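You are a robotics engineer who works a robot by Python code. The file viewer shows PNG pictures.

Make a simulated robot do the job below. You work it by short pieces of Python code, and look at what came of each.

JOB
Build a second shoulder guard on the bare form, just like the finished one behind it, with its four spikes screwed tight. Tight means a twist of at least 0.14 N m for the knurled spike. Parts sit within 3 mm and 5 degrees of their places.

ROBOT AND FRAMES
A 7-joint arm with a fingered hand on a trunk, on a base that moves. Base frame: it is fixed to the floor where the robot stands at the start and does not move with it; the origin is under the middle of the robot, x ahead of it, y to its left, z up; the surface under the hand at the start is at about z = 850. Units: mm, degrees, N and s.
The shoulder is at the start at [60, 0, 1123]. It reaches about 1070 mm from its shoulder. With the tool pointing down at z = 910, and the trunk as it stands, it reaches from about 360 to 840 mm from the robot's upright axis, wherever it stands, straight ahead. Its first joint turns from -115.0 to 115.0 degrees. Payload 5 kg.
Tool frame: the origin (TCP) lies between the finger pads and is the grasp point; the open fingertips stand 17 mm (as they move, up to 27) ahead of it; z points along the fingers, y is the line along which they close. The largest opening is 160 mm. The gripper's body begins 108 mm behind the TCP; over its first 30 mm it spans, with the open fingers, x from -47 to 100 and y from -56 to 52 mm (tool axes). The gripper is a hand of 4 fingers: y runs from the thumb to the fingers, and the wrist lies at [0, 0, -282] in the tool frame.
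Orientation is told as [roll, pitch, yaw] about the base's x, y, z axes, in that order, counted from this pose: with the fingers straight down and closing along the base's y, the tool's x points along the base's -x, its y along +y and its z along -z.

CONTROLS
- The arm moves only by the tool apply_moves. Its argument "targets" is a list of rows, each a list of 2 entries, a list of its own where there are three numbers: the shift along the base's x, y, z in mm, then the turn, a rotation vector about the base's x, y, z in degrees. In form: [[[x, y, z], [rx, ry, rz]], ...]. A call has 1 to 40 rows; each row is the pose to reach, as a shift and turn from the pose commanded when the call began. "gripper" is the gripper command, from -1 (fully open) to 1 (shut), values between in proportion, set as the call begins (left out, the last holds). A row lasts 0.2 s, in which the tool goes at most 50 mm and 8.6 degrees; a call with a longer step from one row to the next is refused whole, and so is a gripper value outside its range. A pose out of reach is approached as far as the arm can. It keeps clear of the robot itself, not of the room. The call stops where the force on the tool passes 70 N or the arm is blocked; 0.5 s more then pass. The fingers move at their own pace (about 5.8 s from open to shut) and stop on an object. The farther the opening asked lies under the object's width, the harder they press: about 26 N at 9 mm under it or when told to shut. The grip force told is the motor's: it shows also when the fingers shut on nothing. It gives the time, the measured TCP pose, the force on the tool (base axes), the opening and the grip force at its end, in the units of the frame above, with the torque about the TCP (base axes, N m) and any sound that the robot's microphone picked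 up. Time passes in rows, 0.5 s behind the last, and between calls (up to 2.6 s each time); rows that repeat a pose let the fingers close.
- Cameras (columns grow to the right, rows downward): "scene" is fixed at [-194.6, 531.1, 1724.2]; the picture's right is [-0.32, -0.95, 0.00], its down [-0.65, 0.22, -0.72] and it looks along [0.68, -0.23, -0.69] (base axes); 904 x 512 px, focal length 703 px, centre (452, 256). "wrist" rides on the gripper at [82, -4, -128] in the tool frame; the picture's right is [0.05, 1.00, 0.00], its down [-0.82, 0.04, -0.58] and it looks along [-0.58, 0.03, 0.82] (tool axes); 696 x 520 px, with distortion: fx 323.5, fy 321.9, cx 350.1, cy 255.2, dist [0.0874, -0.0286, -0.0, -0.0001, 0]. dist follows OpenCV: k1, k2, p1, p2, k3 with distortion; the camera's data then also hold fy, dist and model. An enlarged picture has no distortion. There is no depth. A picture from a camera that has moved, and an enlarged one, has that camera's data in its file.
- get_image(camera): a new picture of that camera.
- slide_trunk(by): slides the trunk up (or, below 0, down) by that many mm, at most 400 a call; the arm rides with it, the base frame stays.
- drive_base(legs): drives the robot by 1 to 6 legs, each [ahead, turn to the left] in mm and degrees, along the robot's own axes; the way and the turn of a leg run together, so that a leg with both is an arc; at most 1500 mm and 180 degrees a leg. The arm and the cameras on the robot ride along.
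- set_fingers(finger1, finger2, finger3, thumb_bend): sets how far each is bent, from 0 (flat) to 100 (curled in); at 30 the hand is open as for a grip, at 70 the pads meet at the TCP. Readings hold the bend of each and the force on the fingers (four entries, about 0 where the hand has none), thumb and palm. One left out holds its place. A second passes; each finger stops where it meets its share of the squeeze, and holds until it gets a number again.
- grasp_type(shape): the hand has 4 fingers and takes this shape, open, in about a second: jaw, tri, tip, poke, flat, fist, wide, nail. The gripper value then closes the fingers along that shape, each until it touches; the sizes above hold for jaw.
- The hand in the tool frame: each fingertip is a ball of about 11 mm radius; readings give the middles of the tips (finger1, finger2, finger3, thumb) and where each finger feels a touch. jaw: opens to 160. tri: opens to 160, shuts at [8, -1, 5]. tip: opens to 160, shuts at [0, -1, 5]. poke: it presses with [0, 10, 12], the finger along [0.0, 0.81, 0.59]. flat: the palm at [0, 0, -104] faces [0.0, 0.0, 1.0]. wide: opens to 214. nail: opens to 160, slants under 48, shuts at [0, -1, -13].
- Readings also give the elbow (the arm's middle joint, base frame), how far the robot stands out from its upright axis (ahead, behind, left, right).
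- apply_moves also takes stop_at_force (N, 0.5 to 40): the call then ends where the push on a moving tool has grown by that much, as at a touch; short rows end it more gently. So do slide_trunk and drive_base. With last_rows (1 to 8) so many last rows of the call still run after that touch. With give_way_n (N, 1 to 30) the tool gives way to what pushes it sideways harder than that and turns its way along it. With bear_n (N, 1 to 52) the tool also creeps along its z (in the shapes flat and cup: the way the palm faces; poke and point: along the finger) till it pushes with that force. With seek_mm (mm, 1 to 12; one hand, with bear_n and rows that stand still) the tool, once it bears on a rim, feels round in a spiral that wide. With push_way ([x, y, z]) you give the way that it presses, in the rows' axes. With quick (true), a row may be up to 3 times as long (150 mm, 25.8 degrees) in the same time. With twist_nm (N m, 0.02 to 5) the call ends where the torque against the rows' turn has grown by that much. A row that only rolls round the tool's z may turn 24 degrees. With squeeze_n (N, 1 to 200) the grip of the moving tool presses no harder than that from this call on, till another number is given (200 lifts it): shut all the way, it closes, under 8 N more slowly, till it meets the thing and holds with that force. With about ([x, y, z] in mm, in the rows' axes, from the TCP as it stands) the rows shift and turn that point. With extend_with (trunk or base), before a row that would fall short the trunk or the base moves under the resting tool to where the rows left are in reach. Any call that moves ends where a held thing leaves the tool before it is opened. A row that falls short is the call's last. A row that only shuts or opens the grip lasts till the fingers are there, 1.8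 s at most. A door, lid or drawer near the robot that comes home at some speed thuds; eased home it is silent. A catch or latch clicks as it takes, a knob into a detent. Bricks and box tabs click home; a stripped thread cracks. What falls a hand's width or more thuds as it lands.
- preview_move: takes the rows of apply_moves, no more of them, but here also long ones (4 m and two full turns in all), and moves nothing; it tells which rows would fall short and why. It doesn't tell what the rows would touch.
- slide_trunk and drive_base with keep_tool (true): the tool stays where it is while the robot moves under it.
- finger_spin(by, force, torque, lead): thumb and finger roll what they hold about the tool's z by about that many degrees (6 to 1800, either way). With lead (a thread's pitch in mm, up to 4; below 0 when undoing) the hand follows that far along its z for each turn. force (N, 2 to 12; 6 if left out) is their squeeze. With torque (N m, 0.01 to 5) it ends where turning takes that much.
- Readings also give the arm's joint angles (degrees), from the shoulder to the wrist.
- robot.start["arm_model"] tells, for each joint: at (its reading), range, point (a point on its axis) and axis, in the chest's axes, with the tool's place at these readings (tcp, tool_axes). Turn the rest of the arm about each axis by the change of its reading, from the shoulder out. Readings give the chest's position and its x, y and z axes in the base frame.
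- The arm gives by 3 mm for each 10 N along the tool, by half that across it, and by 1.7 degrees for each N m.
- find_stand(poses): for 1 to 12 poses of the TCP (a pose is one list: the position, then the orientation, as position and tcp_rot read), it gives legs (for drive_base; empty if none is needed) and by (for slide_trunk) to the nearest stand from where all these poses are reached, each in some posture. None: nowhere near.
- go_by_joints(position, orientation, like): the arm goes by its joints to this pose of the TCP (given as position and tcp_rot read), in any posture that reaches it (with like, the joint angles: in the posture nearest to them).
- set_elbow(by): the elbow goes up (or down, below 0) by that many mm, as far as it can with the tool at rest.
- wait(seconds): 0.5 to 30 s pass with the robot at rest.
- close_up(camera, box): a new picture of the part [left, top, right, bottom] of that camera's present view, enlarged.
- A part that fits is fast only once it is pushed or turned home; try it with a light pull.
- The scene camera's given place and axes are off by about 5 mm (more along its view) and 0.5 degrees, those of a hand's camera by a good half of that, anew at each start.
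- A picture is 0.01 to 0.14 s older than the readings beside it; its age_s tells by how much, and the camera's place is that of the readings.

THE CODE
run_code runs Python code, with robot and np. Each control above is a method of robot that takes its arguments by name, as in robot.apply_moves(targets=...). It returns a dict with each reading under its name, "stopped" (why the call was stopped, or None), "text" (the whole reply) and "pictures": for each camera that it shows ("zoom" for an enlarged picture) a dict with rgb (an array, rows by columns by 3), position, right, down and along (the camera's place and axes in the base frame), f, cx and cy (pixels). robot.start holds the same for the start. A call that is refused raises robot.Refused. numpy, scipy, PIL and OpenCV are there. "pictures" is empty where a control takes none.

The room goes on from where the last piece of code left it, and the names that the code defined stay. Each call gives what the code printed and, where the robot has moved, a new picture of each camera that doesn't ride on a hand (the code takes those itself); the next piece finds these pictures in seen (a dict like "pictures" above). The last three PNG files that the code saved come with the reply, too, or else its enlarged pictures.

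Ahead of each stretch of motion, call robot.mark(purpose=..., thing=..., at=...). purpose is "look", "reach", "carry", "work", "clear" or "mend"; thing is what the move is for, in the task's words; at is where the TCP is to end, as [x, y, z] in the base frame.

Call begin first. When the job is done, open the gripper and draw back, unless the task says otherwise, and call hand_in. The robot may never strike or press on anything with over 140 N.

Request:
begin()

```text
The code runs in /workdir/runs/start0.
time: 0.0
position: [611.8, -142.7, 1196.2]
tcp_rot: [0.0, 0.1, 0.1]
force: [0.2, 0.2, -0.6]
moment: [0.0, -0.01, 0.0]
finger_gap: 160.1
finger_force: 0.0
shape: jaw
bend: [30.0, 30.0, 30.0, 30.0]
finger forces: [0.0, 0.1, 0.1, 0.0, 0.0, 0.0]
fingertips: [[29.7, 90.6, 6.4], [-0.2, 90.0, 6.6], [-30.1, 89.9, 6.4], [0.1, -91.9, 4.7]]
joint angles: [2.3, 21.6, -17.1, 74.5, -25.6, 102.3, -140.6]
elbow: [237.3, -19.7, 1469.4]
trunk travel left (down, up): [-732.0, 258.0]
robot x, y, heading: [2.2, 1.4, 0.2]
stands out: [679.0, 302.0, 345.0, 345.0]
chest position: [0.2, 0.1, 1129.1]
chest axes: [[1.0, 0.0, -0.0001], [0.0, 1.0, 0.0], [0.0001, 0.0, 1.0]]
at 0 s; pictures: scene
```

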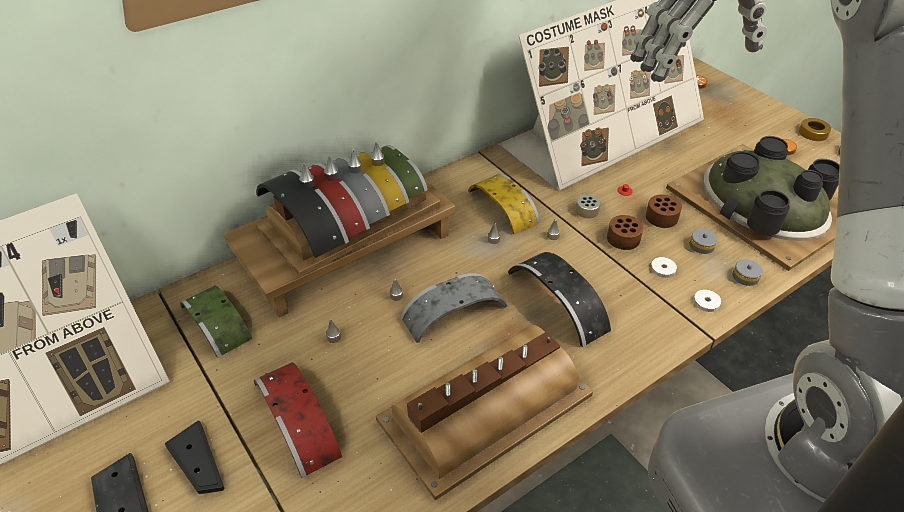

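```python
import cv2, os
from PIL import Image
print(robot.start.keys())
print(robot.start['arm_model'])
def save(p,name):
    Image.fromarray(p['rgb'] if isinstance(p,dict) else p).save(name)
def zoom(cam,box,name):
    r=robot.close_up(camera=cam,box=box)
    p=list(r['pictures'].values())[0]
    save(p,name); return p
S0=robot.start['pictures']['scene']
print({k:v for k,v in S0.items() if k!='rgb'})
z1=zoom('scene',[230,120,460,290],'z1.png')
z2=zoom('scene',[370,310,600,500],'z2.png')
w=robot.get_image(camera='wrist'); W0=w['pictures']['wrist']; save(W0,'w0.png')
print({k:v for k,v in z1.items() if k!='rgb'}, z1['rgb'].shape)
print({k:v for k,v in W0.items() if k!='rgb'})
```

```text
dict_keys(['stopped', 'text', 'time', 'position', 'tcp_rot', 'force', 'moment', 'finger_gap', 'finger_force', 'shape', 'bend', 'finger forces', 'fingertips', 'joint angles', 'elbow', 'trunk travel left (down, up)', 'robot x, y, heading', 'stands out', 'chest position', 'chest axes', 'pictures', 'arm_model'])
{'at': [2.33, 21.63, -17.06, 74.46, -25.6, 102.29, -140.64], 'range': [[-112.0, 112.0], [-18.0, 155.0], [-147.0, 147.0], [2.0, 147.0], [-164.0, 164.0], [-164.0, 164.0], [-172.0, 172.0]], 'point': [[59.9, 0.0, -104.9], [59.9, 0.0, -4.9], [102.7, -1.8, 103.0], [237.0, -18.9, 340.8], [360.4, -56.4, 368.6], [612.3, -142.3, 344.4], [612.4, -142.3, 274.4]], 'axis': [[0.0001, 0.0, -1.0], [0.0407, 0.9992, 0.0], [0.3682, -0.015, 0.9296], [0.3115, 0.9441, -0.1081], [0.9426, -0.3213, -0.0903], [0.6698, 0.5489, -0.5], [0.0002, 0.0001, -1.0]], 'slides': [False, False, False, False, False, False, False], 'tcp': [612.4, -142.3, 62.7], 'tool_axes': [[-1.0, 0.0004, -0.0002], [0.0004, 1.0, 0.0001], [0.0002, 0.0001, -1.0]]}
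{'position': array([-194.6,  531.1, 1724.2]), 'right': array([-0.322 , -0.9467,  0.    ]), 'down': array([-0.6549,  0.2227, -0.7221]), 'along': array([ 0.6836, -0.2325, -0.6918]), 'f': 703.4, 'cx': 452.0, 'cy': 256.0, 'age_s': 0.049}
{'position': array([-194.6,  531.1, 1724.2]), 'right': array([-0.322 , -0.9467,  0.    ]), 'down': array([-0.6549,  0.2227, -0.7221]), 'along': array([ 0.6836, -0.2325, -0.6918]), 'f': 2118.3, 'cx': 774.3, 'cy': 409.6, 'age_s': 0.049} (512, 904, 3)
{'position': array([ 531.8, -146.8, 1322.9]), 'right': array([-5.020e-02,  9.988e-01, -5.000e-04]), 'down': array([0.8165, 0.0414, 0.5758]), 'along': array([ 0.5752,  0.0285, -0.8175]), 'f': 323.5, 'cx': 350.1, 'cy': 255.2, 'fy': 321.9, 'dist': array([ 0.0874, -0.0286, -0.    , -0.0001,  0.    ]), 'model': 'radial', 'age_s': 0.03}
at 0 s; pictures: z1.png, z2.png, w0.png
```

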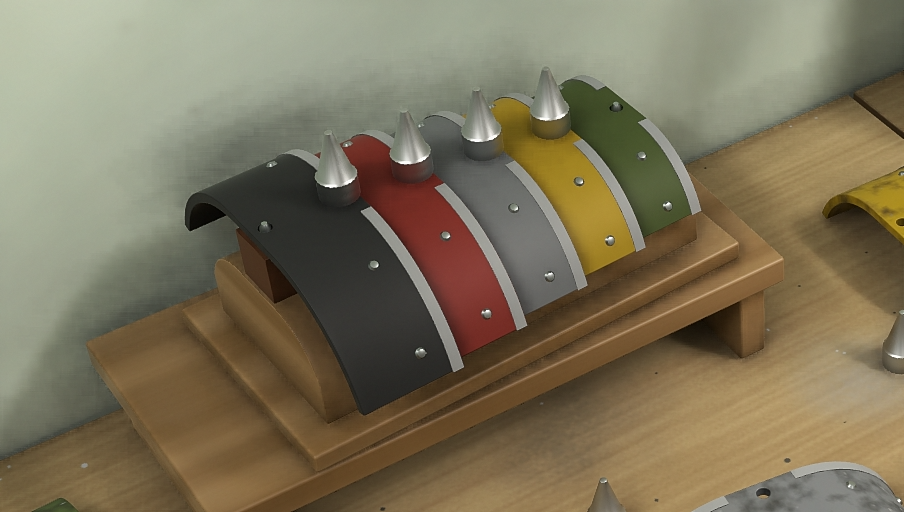

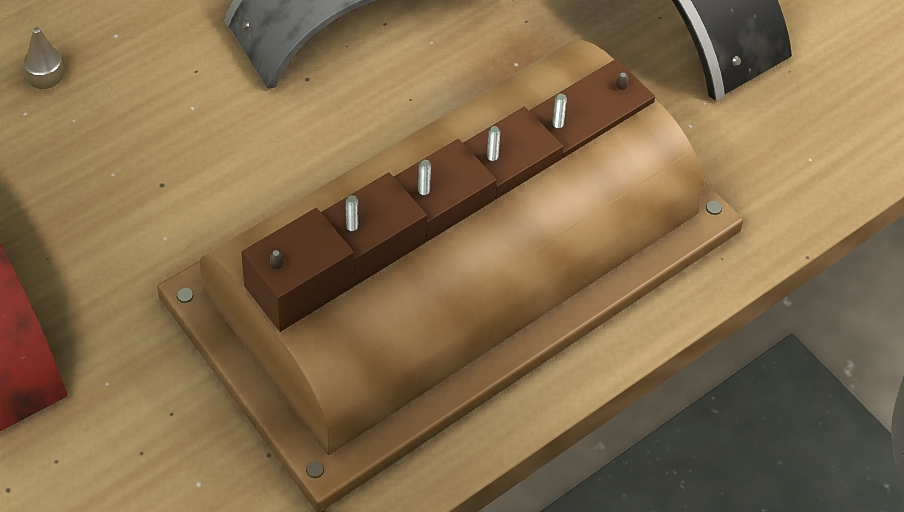

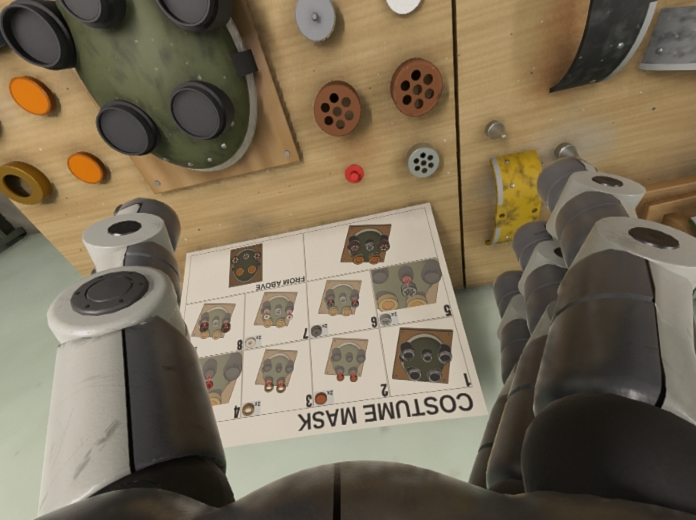

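```python
z3=zoom('scene',[150,275,300,365],'z3.png')
z4=zoom('scene',[220,350,380,485],'z4.png')
z5=zoom('scene',[380,260,530,350],'z5.png')
```

```text
at 0 s; pictures: z3.png, z4.png, z5.png
```

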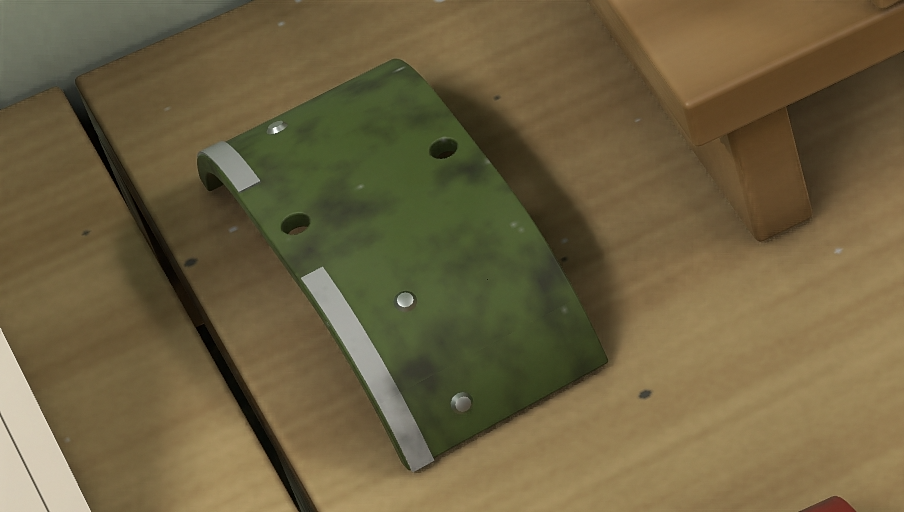

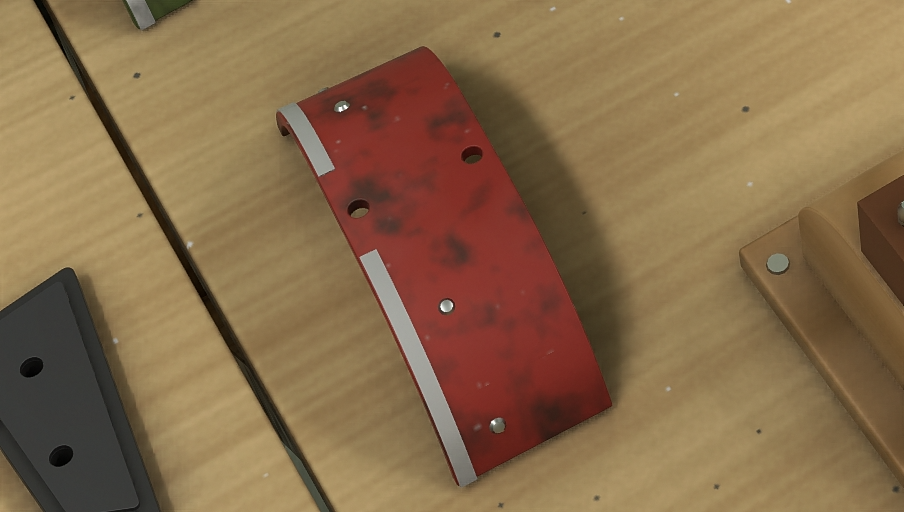

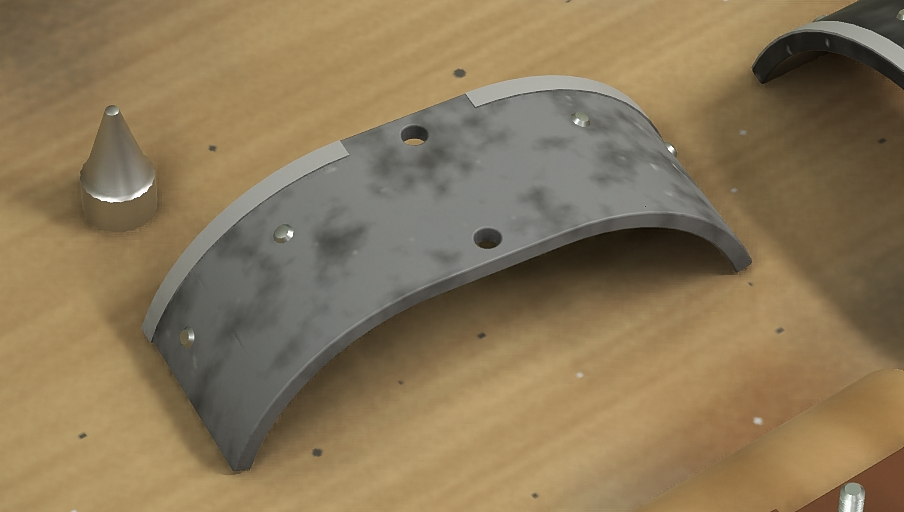

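```python
z6=zoom('scene',[440,165,590,255],'z6.png')
z7=zoom('scene',[480,245,640,355],'z7.png')
z8=zoom('scene',[290,268,440,353],'z8.png')
```

```text
at 0 s; pictures: z6.png, z7.png, z8.png
```

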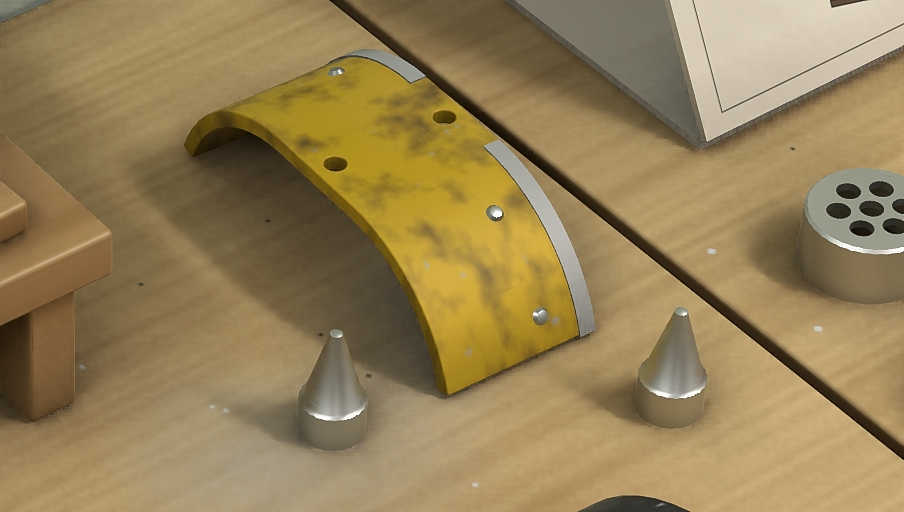

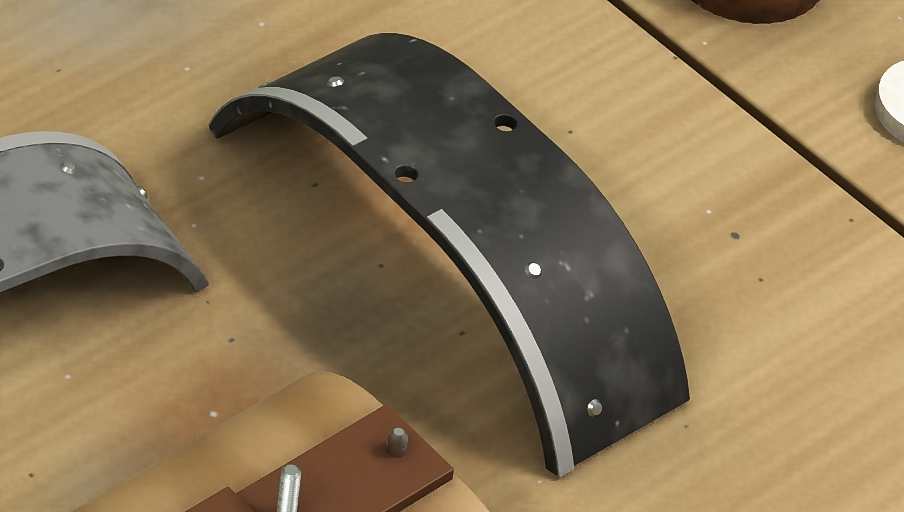

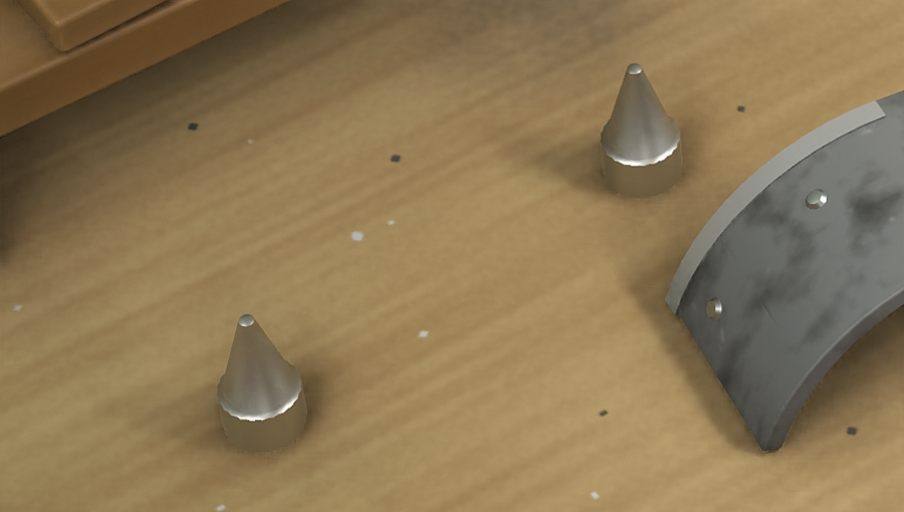

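```python
def ray(p,u,v):
    if 'dist' in p and p.get('dist') is not None:
        K=np.array([[p['f'],0,p['cx']],[0,p.get('fy',p['f']),p['cy']],[0,0,1]])
        x,y=cv2.undistortPoints(np.array([[[u,v]]],float),K,np.array(p['dist']))[0,0]
    else:
        x=(u-p['cx'])/p['f']; y=(v-p['cy'])/p.get('fy',p['f'])
    d=np.array(p['along'])+x*np.array(p['right'])+y*np.array(p['down'])
    return np.array(p['position'],float),d/np.linalg.norm(d)
def atz(p,u,v,z):
    o,d=ray(p,u,v); return o+d*(z-o[2])/d[2]
def proj(p,P):
    P=np.atleast_2d(np.array(P,float))-np.array(p['position'])
    c=np.stack([P@p['right'],P@p['down'],P@p['along']],1)
    x=c[:,0]/c[:,2]; y=c[:,1]/c[:,2]
    if 'dist' in p and p.get('dist') is not None:
        k1,k2,p1,p2,k3=p['dist']; r2=x*x+y*y; s=1+k1*r2+k2*r2*r2+k3*r2**3
        x,y=x*s+2*p1*x*y+p2*(r2+2*x*x), y*s+p1*(r2+2*y*y)+2*p2*x*y
    return np.stack([p['cx']+p['f']*x,p['cy']+p.get('fy',p['f'])*y],1)
def tri(obs):
    A=np.zeros((3,3));b=np.zeros(3);rs=[]
    for p,u,v in obs:
        o,d=ray(p,u,v);M=np.eye(3)-np.outer(d,d);A+=M;b+=M@o;rs.append((o,M))
    X=np.linalg.solve(A,b)
    return X,[np.linalg.norm(M@(X-o)) for o,M in rs]
np.set_printoptions(precision=1,suppress=True,linewidth=150)
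for n,p,pts in [('green',z3,[(413,471),(607,362),(209,190)]),('red',z4,[(460,487),(612,405)]),('grey',z5,[(143,335),(232,472),(751,264)]),('yellow',z6,[(447,394),(595,331),(185,151)]),('black',z7,[(558,476),(690,399),(210,128)]),
   ('spikes',z6,[(333,428),(671,405)]),('spikes',z8,[(264,422),(642,173)]),('form',z2,[(322,512),(742,232),(160,300)])]:
    print(n,[atz(p,u,v,850) for u,v in pts])
z9=zoom('scene',[400,350,550,435],'z9.png')
z10=zoom('scene',[450,315,600,400],'z10.png')
z11=zoom('scene',[290,130,440,215],'z11.png')
```

```text
green [array([569.3, 656.8, 850. ]), array([591.2, 601.5, 850. ]), array([694.5, 703.6, 850. ])]
red [array([323.3, 568.8, 850. ]), array([337.9, 510.5, 850. ])]
grey [array([555. , 365.2, 850. ]), array([498.1, 355.4, 850. ]), array([524. , 188.6, 850. ])]
yellow [array([687.3, 109.3, 850. ]), array([700.5,  50.9, 850. ]), array([834.2, 147.5, 850. ])]
black [array([405. , 108.6, 850. ]), array([421. ,  49.9, 850. ]), array([598. , 157.8, 850. ])]
spikes [array([684. , 150.5, 850. ]), array([658.9,  42.4, 850. ])]
spikes [array([550.3, 477.7, 850. ]), array([605.1, 358.3, 850. ])]
form [array([235.3, 406.1, 850. ]), array([316.8, 136.3, 850. ]), array([377.9, 451.2, 850. ])]
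at 0 s; pictures: z9.png, z10.png, z11.png
```

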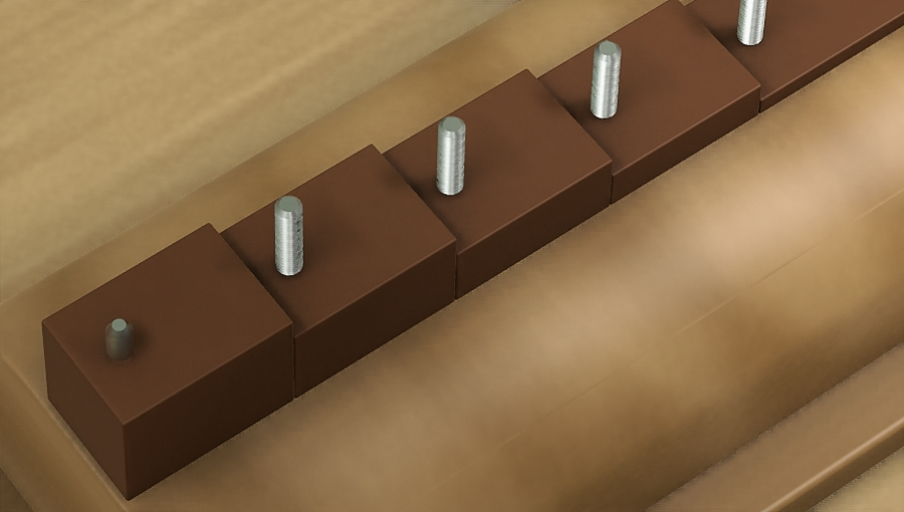

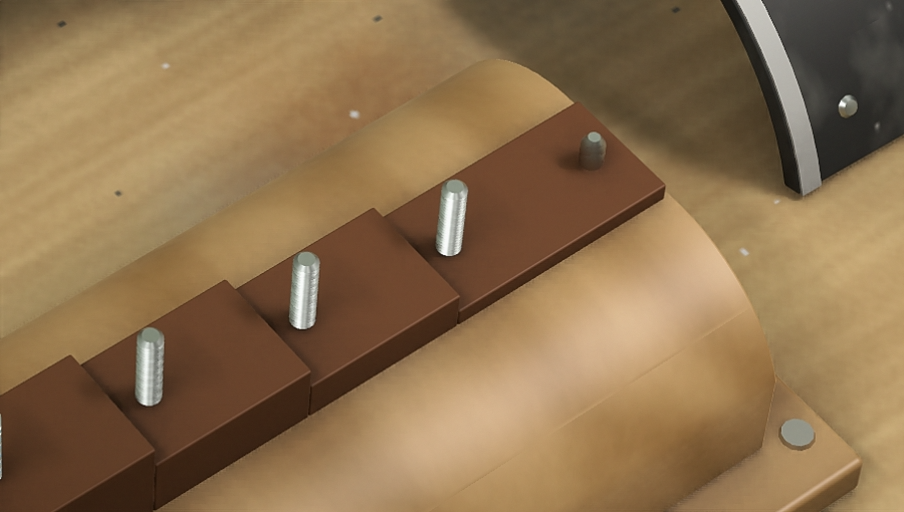

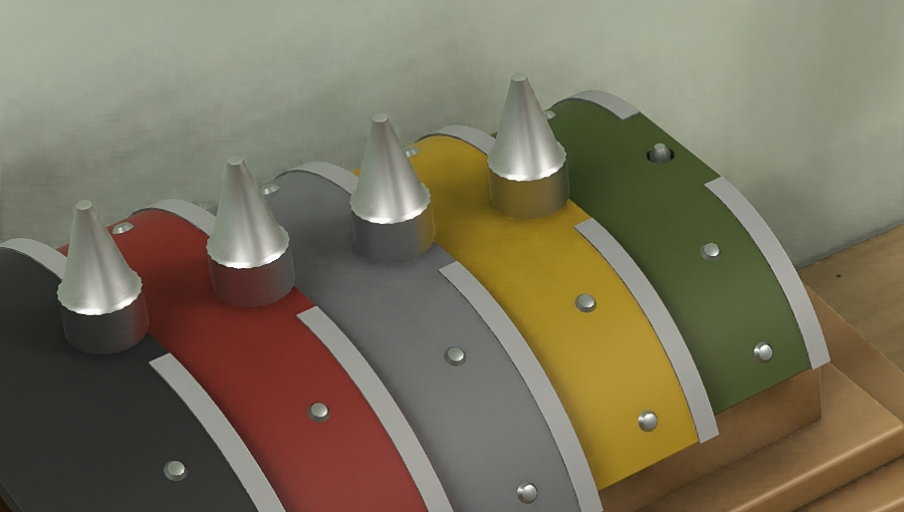

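```python
from scipy.spatial.transform import Rotation as Rot
from scipy.optimize import least_squares
print('edge',[atz(S0,u,v,850) for u,v in [(468,511),(712,340),(830,258)]])
print('back',[atz(S0,u,v,850) for u,v in [(162,290),(478,152)]])
print('tri spike tips',tri([(z6,336,333),(W0,575,153)]),tri([(z6,681,312),(W0,505,137)]))
print('yellow corner',tri([(z6,595,331),(W0,490,156)]))
print('base',[atz(S0,u,v,300) for u,v in [(650,470),(668,415),(790,378),(690,511)]])
za=zoom('scene',[560,280,904,512],'za.png')
zb=zoom('wrist',[470,100,650,260],'zb.png')
zc=zoom('wrist',[530,0,696,125],'zc.png')
poses=[[[625,650,900],[0,0,20]],[[750,105,905],[0,0,14]],[[545,280,910],[0,0,-81]],[[410,560,915],[0,0,14]],[[500,110,920],[0,0,14]],[[315,215,940],[0,0,17]],[[265,385,960],[0,0,17]],[[659,42,865],[0,0,-73]],[[550,478,865],[0,0,-73]],[[272,365,970],[0,0,-73]],[[308,238,955],[0,0,-73]]]
print(robot.find_stand(poses=poses)['text'])
```

```text
edge [array([207.7, 372.2, 850. ]), array([351.9, -93.4, 850. ]), array([ 446.3, -402. ,  850. ])]
back [array([749.4, 733.9, 850. ]), array([953.8,  82.2, 850. ])]
tri spike tips (array([664.3, 152.8, 898.8]), [np.float64(9.08106764092935), np.float64(9.081067640929405)]) (array([640.3,  51.1, 905. ]), [np.float64(2.9452428819553615), np.float64(2.9452428819554406)])
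yellow corner (array([677.6,  58.7, 866.7]), [np.float64(4.891115098826789), np.float64(4.8911150988268)])
base [array([ 420.6, -142.7,  300. ]), array([ 532.8, -256.6,  300. ]), array([ 529.3, -599.8,  300. ]), array([ 309.1, -174. ,  300. ])]
Traceback (most recent call last):
  File "code5", line 13, in <module>
    print(robot.find_stand(poses=poses)['text'])
          ~~~~~~~~~~~~~~~~^^^^^^^^^^^^^
Refused: a pose must be a list of 6 entries
at 0 s; pictures: za.png, zb.png, zc.png
```

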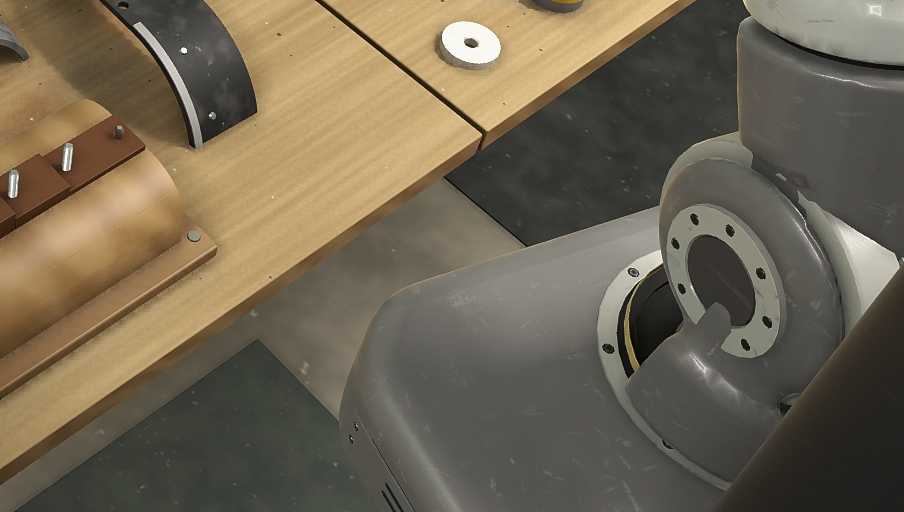

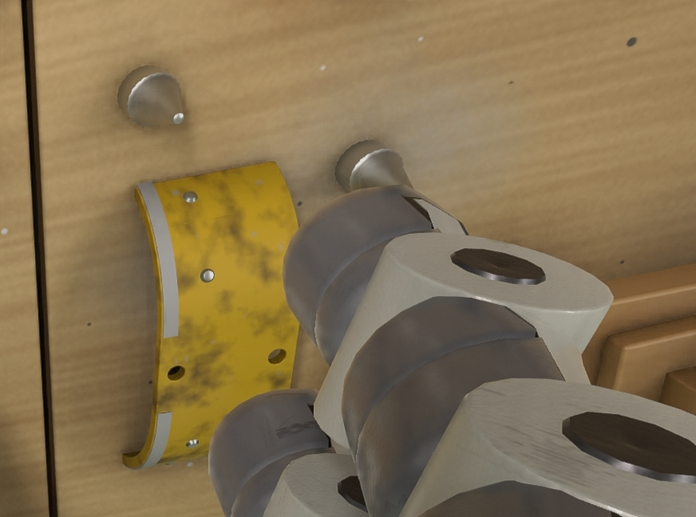

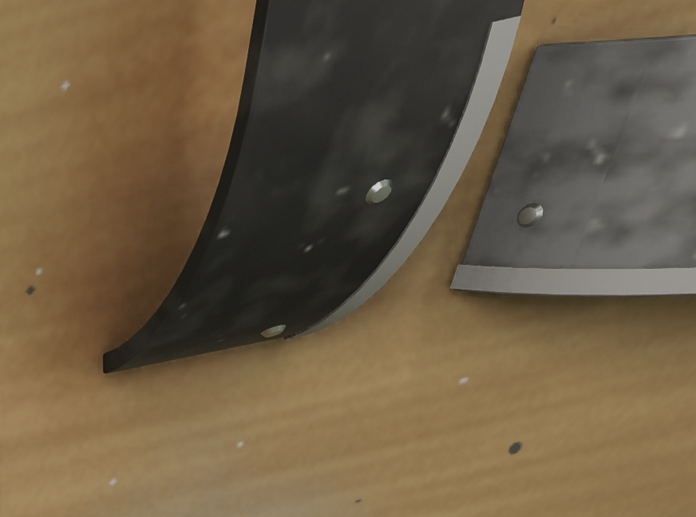

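```python
print('spike tip',tri([(z6,681,312),(zb,178.5,118.5)]))
print('y hole t',tri([(z6,444.5,117),(zb,176,373)]),tri([(z6,335.5,164),(zb,277,356)]))
print('rivets',tri([(z6,495,213),(zb,207.5,276)]),tri([(z6,540,317),(zb,191,198)]))
print('speck',tri([(z6,475,485),(zb,323,68)]),tri([(z6,711,251),(zb,4,231)]),tri([(z5,459,73),(zb,631,42)]))
poses=[[625,650,900,0,0,20],[750,105,905,0,0,14],[545,280,910,0,0,-81],[410,560,915,0,0,14],[500,110,920,0,0,14],[315,215,940,0,0,17],[265,385,960,0,0,17],[659,42,865,0,0,-73],[550,478,865,0,0,-73],[272,365,970,0,0,-73],[308,238,955,0,0,-73]]
r=robot.find_stand(poses=poses);print(r)
```

```text
spike tip (array([640.7,  50.4, 904.1]), [np.float64(3.4373752448730315), np.float64(3.4373752448730603)])
y hole t (array([750.3,  84.4, 906. ]), [np.float64(5.258310598842701), np.float64(5.258310598842654)]) (array([740.4, 126.8, 904.7]), [np.float64(5.208654280233125), np.float64(5.208654280233278)])
rivets (array([705.7,  85.2, 901.2]), [np.float64(4.469830424806909), np.float64(4.469830424806932)]) (array([680.1,  78.9, 877.2]), [np.float64(3.7032703899513044), np.float64(3.703270389951357)])
speck (array([628.1, 122.5, 862.8]), [np.float64(3.3915167447576313), np.float64(3.3915167447576406)]) (array([702.7,   6.2, 867.1]), [np.float64(4.159201030243377), np.float64(4.1592010302432785)]) (array([612.8, 246.1, 859.8]), [np.float64(3.7245671000483913), np.float64(3.724567100048457)])
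{'stopped': None, 'text': 'legs: [[0.0, -90.0], [-225.0, 0.0], [0.0, 90.0]]\nby: -100.0', 'legs': [[0.0, -90.0], [-225.0, 0.0], [0.0, 90.0]], 'by': -100.0, 'pictures': {}}
at 0 s; pictures: scene
```

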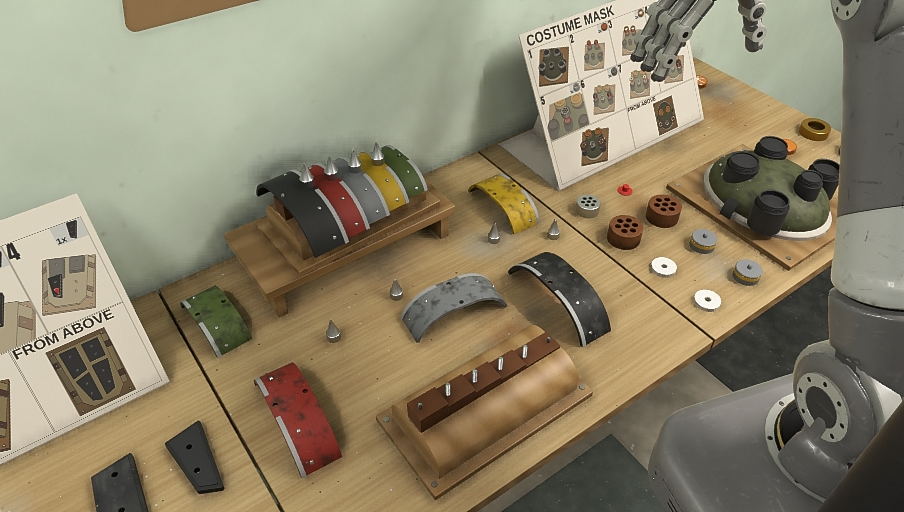

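```python
AM=robot.start['arm_model']
Q0=np.array(AM['at']);PT=np.array(AM['point']);AX=np.array(AM['axis']);AX/=np.linalg.norm(AX,axis=1)[:,None];RG=np.array(AM['range'])
RB=np.diag([-1.,1,-1])
def Rtool(rpy): return Rot.from_euler('xyz',rpy,degrees=True).as_matrix()@RB
def fk(q,full=False):
    R=np.eye(3);t=np.zeros(3);pts=[]
    for i in range(7):
        pts.append(R@PT[i]+t)
        Ri=Rot.from_rotvec(AX[i]*np.radians(q[i]-Q0[i])).as_matrix()
        t=t+R@(PT[i]-Ri@PT[i]);R=R@Ri
    o=(R@np.array(AM['tcp'])+t,R@np.array(AM['tool_axes']).T)
    return o+(np.array(pts),) if full else o
def ik(P,R,stand,q0=None):
    x,y,h,zc=stand
    Rc=Rot.from_euler('z',h,degrees=True).as_matrix()
    p=Rc.T@(np.array(P,float)-[x,y,zc]);Rr=Rc.T@R
    if q0 is None:
        q0=Q0.copy();q0[0]=np.clip(-np.degrees(np.arctan2(p[1],p[0]-60))-10,-110,110)
        yaw=np.degrees(np.arctan2(-Rr[1,0],-Rr[0,0]));q0[6]=np.clip((Q0[6]-(q0[0]-Q0[0])-yaw+180)%360-180,-170,170)
    lo=RG[:,0].copy();hi=RG[:,1].copy();lo[6]=-400;hi[6]=400
    def f(q):
        a,b=fk(q);return np.r_[a-p,300*Rot.from_matrix(b@Rr.T).as_rotvec(),0.003*(q-q0)]
    s=least_squares(f,np.clip(q0,lo+.1,hi-.1),bounds=(lo,hi),max_nfev=60)
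    return s.x,np.linalg.norm(s.fun[:6])
q=Q0.copy();print([(e,round(np.linalg.norm(fk(np.r_[q[:3],e,q[4:]],True)[2][5]-PT[1]))) for e in (2,15,30,60,120,147)])
poses={'green':[620,650,900,20],'yellow':[745,105,905,14],'red':[405,560,915,14],'black':[495,110,920,14],'f0':[305,215,940,17],'f4':[255,385,960,17],'f0h':[305,215,1060,17],'s':[640,50,870,-73],'st4':[262,365,970,-73]}
for st in [(0,225,0,1029),(0,225,17,1129),(0,160,45,1129),(20,130,60,1129),(20,100,70,1129)]:
    print(st)
    for n,p in poses.items():
        q,e=ik(p[:3],Rtool([0,0,p[3]]),st);print('  ',n,q,round(e,1))
```

```text
[(2, 781), (15, 784), (30, 774), (60, 715), (120, 459), (147, 297)]
(0, 225, 0, 1029)
   green [ -43.8   48.7  -13.2   58.   -15.7   88.4 -103.8] 0.0
   yellow [   3.    47.   -13.4   60.3  -15.5   87.7 -144.8] 0.0
   red [-57.9  15.1 -15.7 110.2 -12.7  64.9 -81.7] 0.0
   black [   0.7   10.5  -15.4  115.4  -13.9   63.9 -139.2] 0.0
   f0 [   2.3  -18.     0.   142.2  -18.6   67.7 -127.9] 15.7
   f4 [-39.3 -18.    0.  139.  -20.   72.1 -87.6] 17.8
   f0h [   2.4  -18.     0.   123.9  -29.    95.8 -138.3] 45.4
   s [  6.7  34.8 -14.3  87.3  -9.7  69.5 -59.5] 0.0
   st4 [-34.7 -18.    0.  137.8 -20.9  74.8  -3.2] 25.4
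(0, 225, 17, 1129)
   green [ -25.4   52.5  -11.8   66.   -10.    73.6 -100.3] 0.0
   yellow [  22.    53.3  -11.8   63.8  -10.6   75.4 -141.9] 0.0
   red [-38.3  22.9 -14.9 116.7  -3.9  48.2 -81.6] 0.0
   black [  20.6   20.8  -15.1  119.    -4.4   47.8 -140.3] 0.0
   f0 [ 100.3  -18.    71.4  147.    10.5   51.8 -152.1] 22.4
   f4 [  43.3  -18.    56.4  147.     5.2   55.5 -107.4] 20.5
   f0h [  23.3  -18.     0.   139.1  -20.1   72.2 -133.4] 19.9
   s [ 26.7  43.4 -12.2  88.4  -4.3  57.6 -58.3] 0.0
   st4 [ 39.2 -18.   47.6 147.    1.8  57.5 -20.2] 20.7
(0, 160, 45, 1129)
   green [   2.1   59.2  -11.3   53.1  -12.7   81.1 -100. ] 0.0
   yellow [  46.9   54.7  -11.7   61.   -11.2   77.  -138.8] 0.0
   red [-11.6  27.2 -14.5 109.6  -4.2  51.7 -80.7] 0.0
   black [  43.4   21.3  -15.   118.2   -4.4   48.2 -135.2] 0.0
   f0 [ 112.   -11.8   66.3  147.     4.2   47.3 -133.6] 12.7
   f4 [ -7.5  -7.  -11.4 146.  -14.6  47.6 -76.6] 0.0
   f0h [  42.3  -18.     0.   138.6  -19.8   71.4 -124. ] 10.5
   s [ 50.8  43.8 -12.2  87.7  -4.5  58.  -54.4] 0.0
   st4 [ -2.7  -9.5 -10.6 146.3 -15.7  50.1   9. ] 0.0
(20, 130, 60, 1129)
   green [ 15.8  60.6 -11.3  50.2 -13.4  82.9 -98.8] 0.0
   yellow [  60.    52.9  -11.8   64.4  -10.5   75.  -136.9] 0.0
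   red [  1.4  28.3 -14.4 107.8  -4.3  52.6 -78.8] 0.0
   black [  55.8   20.1  -15.1  120.2   -4.5   47.3 -132.4] 0.0
   f0 [ 112.    -8.8   57.   147.    -1.1   47.1 -123.5] 16.8
   f4 [  3.1  -5.8 -11.8 144.7 -14.2  47.6 -72.9] 0.0
   f0h [  52.6  -18.     0.   138.8  -19.9   71.8 -119.5] 14.5
   s [ 63.8  42.3 -12.3  90.5  -4.   56.4 -52.4] 0.0
   st4 [  7.7  -8.4 -10.9 145.4 -15.5  50.   13.1] 0.0
(20, 100, 70, 1129)
   green [ 25.9  66.9 -11.2  37.9 -16.1  90.4 -99.7] 0.0
   yellow [  68.1   54.1  -11.7   62.1  -11.    76.4 -135. ] 0.0
   red [ 10.9  31.2 -14.1 102.7  -4.7  55.1 -78.4] 0.0
   black [  62.6   20.7  -15.1  119.1   -4.4   47.8 -129.3] 0.0
   f0 [ 112.    -7.    52.8  147.    -2.7   44.7 -115.2] 7.0
   f4 [ 10.1  -2.1 -12.9 141.  -13.2  47.8 -71.9] 0.0
   f0h [  57.5  -18.     0.   138.3  -19.6   70.9 -114.1] 5.0
   s [ 71.4  42.8 -12.3  89.5  -4.1  57.  -50. ] 0.0
   st4 [ 14.2  -4.8 -12.1 141.8 -14.6  49.9  14.7] 0.0
at 0 s; pictures: none, as the robot has not moved
```

```python
for u,v in [(832,20),(843,150),(831,280),(829,335),(795,385),(800,440),(830,490),(650,470),(668,415)]:
    o,d=ray(S0,u,v);t=-(o[:2]@d[:2])/(d[:2]@d[:2]);P=o+t*d
    print((u,v),'closest',P,round(np.linalg.norm(P[:2])),' at y=70',o+d*(70-o[1])/d[1],' z=850',atz(S0,u,v,850))
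print('mask board top',tri([(S0,519,34),(W0,487,414)]),'bottom',tri([(S0,559,189),(W0,430,204)]))
B=atz(S0,169,381,855);print('left board foot',B)
o,d=ray(S0,77,194)
n=np.array([-.296,.955,0]);print('left board top',o+d*((B-o)@n)/(d@n))
print('stand leg',atz(S0,279,314,855),atz(S0,445,238,855))
for z in (900,915,930):print(z,atz(S0,265,292,z),atz(S0,224,233,z),atz(S0,455,206,z))
zd=zoom('scene',[0,180,330,470],'zd.png')
ze=zoom('scene',[620,0,790,96],'ze.png')
```

```text
(832, 20) closest [ 155.3  138.4 1508.5] 208  at y=70 [ 216.2   70.  1471. ]  z=850 [ 1223.8 -1061.    850. ]
(843, 150) closest [ 132.8  101.1 1407.8] 167  at y=70 [ 156.5   70.  1384.9]  z=850 [ 710.1 -657.   850. ]
(831, 280) closest [ 109.6   72.7 1277.4] 132  at y=70 [ 111.4   70.  1274.7]  z=850 [ 400.6 -365.7  850. ]
(829, 335) closest [  94.9   58.1 1212.8] 111  at y=70 [  87.6   70.  1225.7]  z=850 [ 300.2 -277.5  850. ]
(795, 385) closest [  97.9   60.9 1131. ] 115  at y=70 [  92.3   70.  1142.5]  z=850 [ 236.5 -161.8  850. ]
(800, 440) closest [  74.6   41.  1052.5] 85  at y=70 [  58.7   70.  1092.3]  z=850 [ 155.8 -106.8  850. ]
(830, 490) closest [  32.2   14.1 1002. ] 35  at y=70 [   7.7   70.  1080. ]  z=850 [ 79.9 -94.7 850. ]
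(650, 470) closest [158.3 144.5 907.2] 214  at y=70 [226.4  70.  749.6]  z=850 [183.  117.5 850. ]
(668, 415) closest [ 159.7  147.5 1030.5] 217  at y=70 [231.2  70.  890.5]  z=850 [251.9  47.6 850. ]
mask board top (array([ 898.4,   29.1, 1123.7]), [np.float64(9.433754262598415), np.float64(9.433754262598685)]) bottom (array([750.3, -12.2, 874.5]), [np.float64(4.53085730750652), np.float64(4.530857307506553)])
left board foot [543.9 730.3 855. ]
left board top [ 696.6  777.7 1111. ]
stand leg [625.4 552.7 855. ] [713.6 235.8 855. ]
900 [637.4 565.7 900. ] [803.8 613.8 900. ] [743.2 206.3 900. ]
915 [622.3 565.1 915. ] [785.6 612.3 915. ] [726.2 212.2 915. ]
930 [607.2 564.4 930. ] [767.4 610.8 930. ] [709.1 218.2 930. ]
at 0 s; pictures: zd.png, ze.png
```

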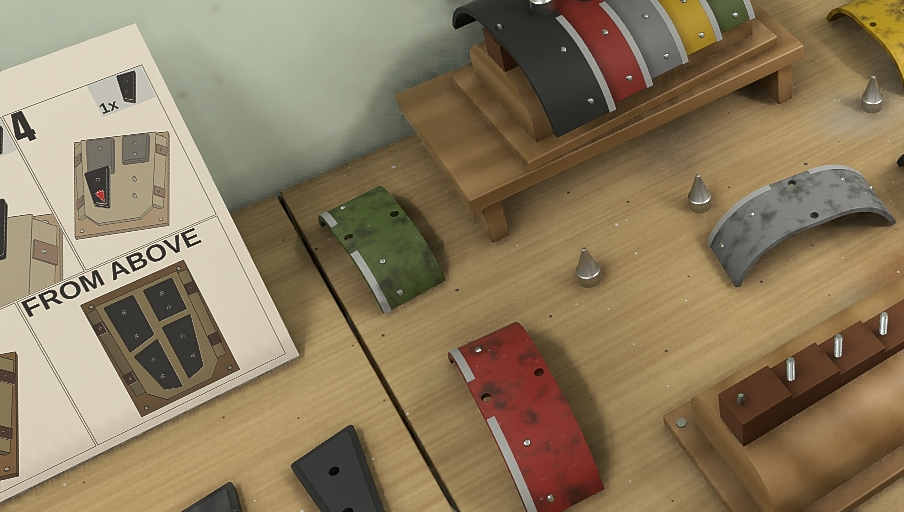

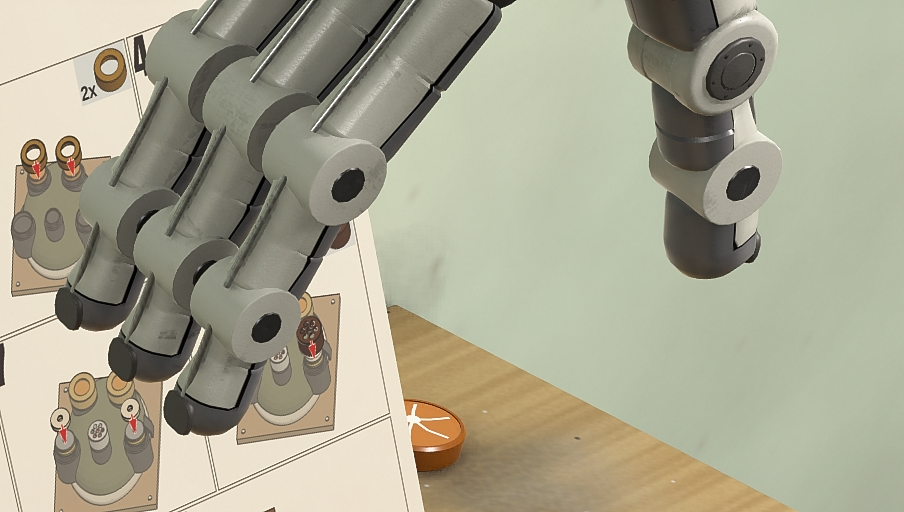

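```python
import time, pickle
VIEWS={}
def mosaic(cam,name,box=None,zoomf=3):
    W,H=(696,520) if cam=='wrist' else (904,512)
    if box is None: box=[0,0,W,H]
    r0=robot.get_image(camera=cam);base=r0['pictures'][cam]
    tw,th=W/zoomf,H/zoomf
    nx=max(1,int(np.ceil((box[2]-box[0]-tw)/(tw*0.92)))+1);ny=max(1,int(np.ceil((box[3]-box[1]-th)/(th*0.92)))+1)
    tiles=[]
    for y in np.linspace(box[1],max(box[1],box[3]-th),ny):
        for x in np.linspace(box[0],max(box[0],box[2]-tw),nx):
            r=robot.close_up(camera=cam,box=[int(x),int(y),min(W,int(x+tw)),min(H,int(y+th))]);tiles.append(list(r['pictures'].values())[0])
    F=base['f']*zoomf
    x0=min(-t['cx']/t['f'] for t in tiles);x1=max((t['rgb'].shape[1]-t['cx'])/t['f'] for t in tiles)
    y0=min(-t['cy']/t['f'] for t in tiles);y1=max((t['rgb'].shape[0]-t['cy'])/t['f'] for t in tiles)
    w,h=int((x1-x0)*F),int((y1-y0)*F);cx,cy=-x0*F,-y0*F
    acc=np.zeros((h,w,3),np.float32);ws=np.zeros((h,w),np.float32)
    for t in tiles:
        s=F/t['f'];M=np.array([[s,0,cx-s*t['cx']],[0,s,cy-s*t['cy']]])
        hh,ww=t['rgb'].shape[:2]
        wt=np.minimum.outer(np.minimum(np.arange(hh),np.arange(hh)[::-1]),np.minimum(np.arange(ww),np.arange(ww)[::-1])).astype(np.float32)
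        wt=cv2.warpAffine(wt,M,(w,h));acc+=cv2.warpAffine(t['rgb'],M,(w,h),flags=cv2.INTER_CUBIC,borderMode=cv2.BORDER_REPLICATE)*wt[...,None];ws+=wt
    p={k:np.array(tiles[0][k]) for k in('position','right','down','along')}
    p.update(rgb=(acc/np.maximum(ws,1e-6)[...,None]).clip(0,255).astype(np.uint8),f=F,cx=cx,cy=cy,cam=cam,base=base,read={k:v for k,v in r0.items() if k not in('pictures',)})
    VIEWS[name]=p;return p
t=time.time()
MS=mosaic('scene','S0',[130,110,760,512],4);print(time.time()-t)
M0=mosaic('wrist','W0',[330,0,696,330],3);print(time.time()-t)
save(MS,'ms.png');save(M0,'m0.png');print(MS['rgb'].shape,M0['rgb'].shape,M0['read'])
```

```text
10.812250137329102
14.110627174377441
(1608, 2520, 3) (964, 1077, 3) {'stopped': None, 'text': 'taken', 'taken': ''}
at 0 s; pictures: m0.png
```

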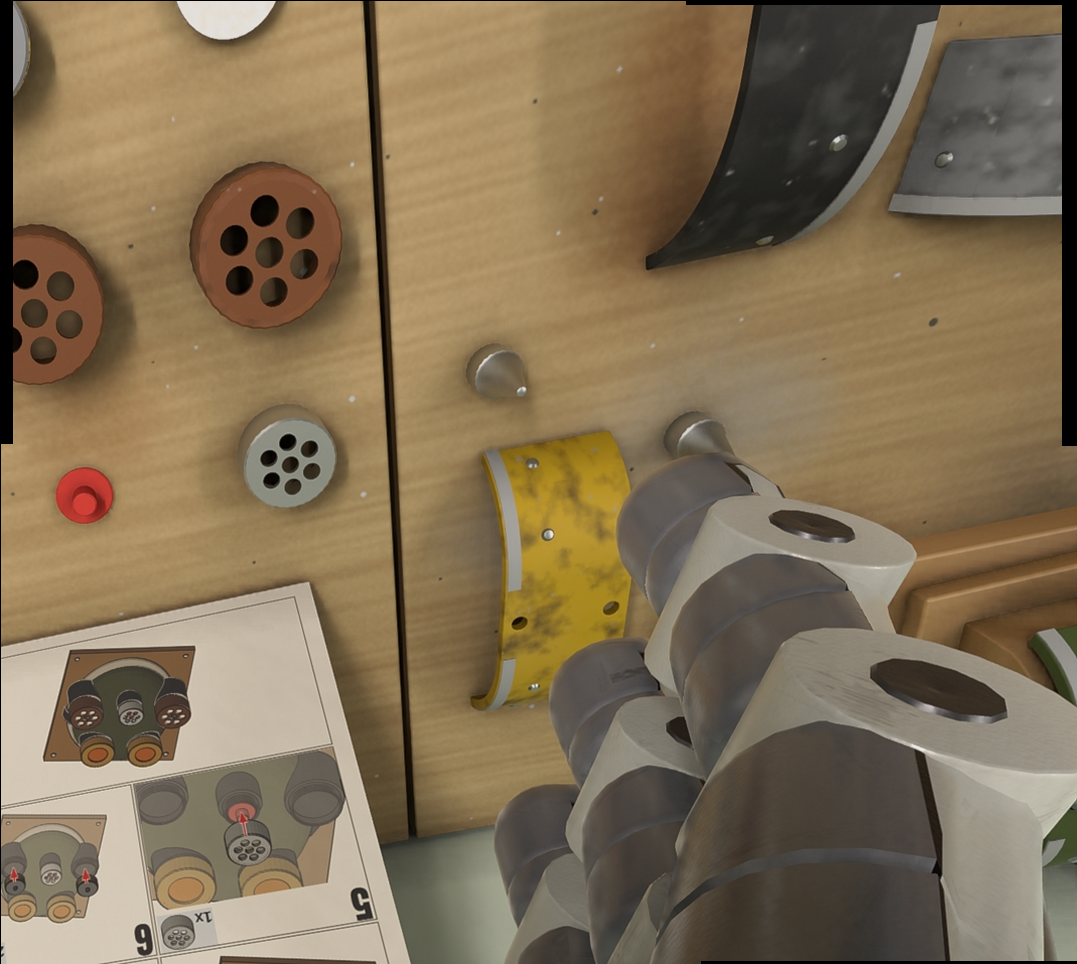

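```python
LOG=[]
def show(r,keys=('stopped','time','position','tcp_rot','force','moment','finger_gap','finger_force','joint angles')):
    global LAST
    LAST=r;LOG.append({k:v for k,v in r.items() if k!='pictures'})
    print({k:r.get(k) for k in keys})
    extra=[k for k in r if k not in robot.start]
    if extra: print({k:r[k] for k in extra})
M0['read']={k:v for k,v in robot.start.items() if k!='pictures'}
def wview(name,box=None,z=2.5):
    p=mosaic('wrist',name,box,z);p['read']=LOG[-1];return p
def small(p,name,w=1200):
    a=p['rgb'] if isinstance(p,dict) else p
    s=min(1,w/a.shape[1]);save(cv2.resize(a,None,fx=s,fy=s,interpolation=cv2.INTER_AREA),name);return s
robot.mark(purpose='reach',thing='green plate',at=[502,377,1196])
r=robot.drive_base(legs=[[0,50]]);show(r);print(r['text'])
M1=wview('W1');print(small(M1,'m1.png'),M1['rgb'].shape)
```

```text
{'stopped': None, 'time': 2.7, 'position': [502.9, 378.4, 1197.0], 'tcp_rot': [0.0, -0.1, 50.0], 'force': [-0.6, -0.3, -0.6], 'moment': [0.02, -0.02, 0.01], 'finger_gap': 160.1, 'finger_force': 0.1, 'joint angles': [2.4, 21.7, -17.0, 74.3, -25.7, 102.4, -140.7]}
time: 2.7
position: [502.9, 378.4, 1197.0]
tcp_rot: [0.0, -0.1, 50.0]
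force: [-0.6, -0.3, -0.6]
moment: [0.02, -0.02, 0.01]
finger_gap: 160.1
finger_force: 0.1
shape: jaw
bend: [30.0, 30.0, 30.0, 30.0]
finger forces: [0.0, 0.1, 0.0, 0.1, 0.1, 0.0]
fingertips: [[29.7, 90.4, 6.0], [-0.4, 89.6, 6.4], [-30.2, 89.8, 6.4], [0.1, -91.9, 4.7]]
joint angles: [2.4, 21.7, -17.0, 74.3, -25.7, 102.4, -140.7]
elbow: [165.9, 169.3, 1469.5]
trunk travel left (down, up): [-732.0, 258.0]
robot x, y, heading: [-2.4, -1.9, 50.0]
stands out: [680.0, 302.0, 345.0, 345.0]
chest position: [0.4, -0.0, 1129.1]
chest axes: [[0.6424, 0.7664, -0.0001], [-0.7664, 0.6424, 0.0003], [0.0003, -0.0001, 1.0]]
0.7113218731475993 (1261, 1687, 3)
at 3 s; pictures: scene, m1.png
```

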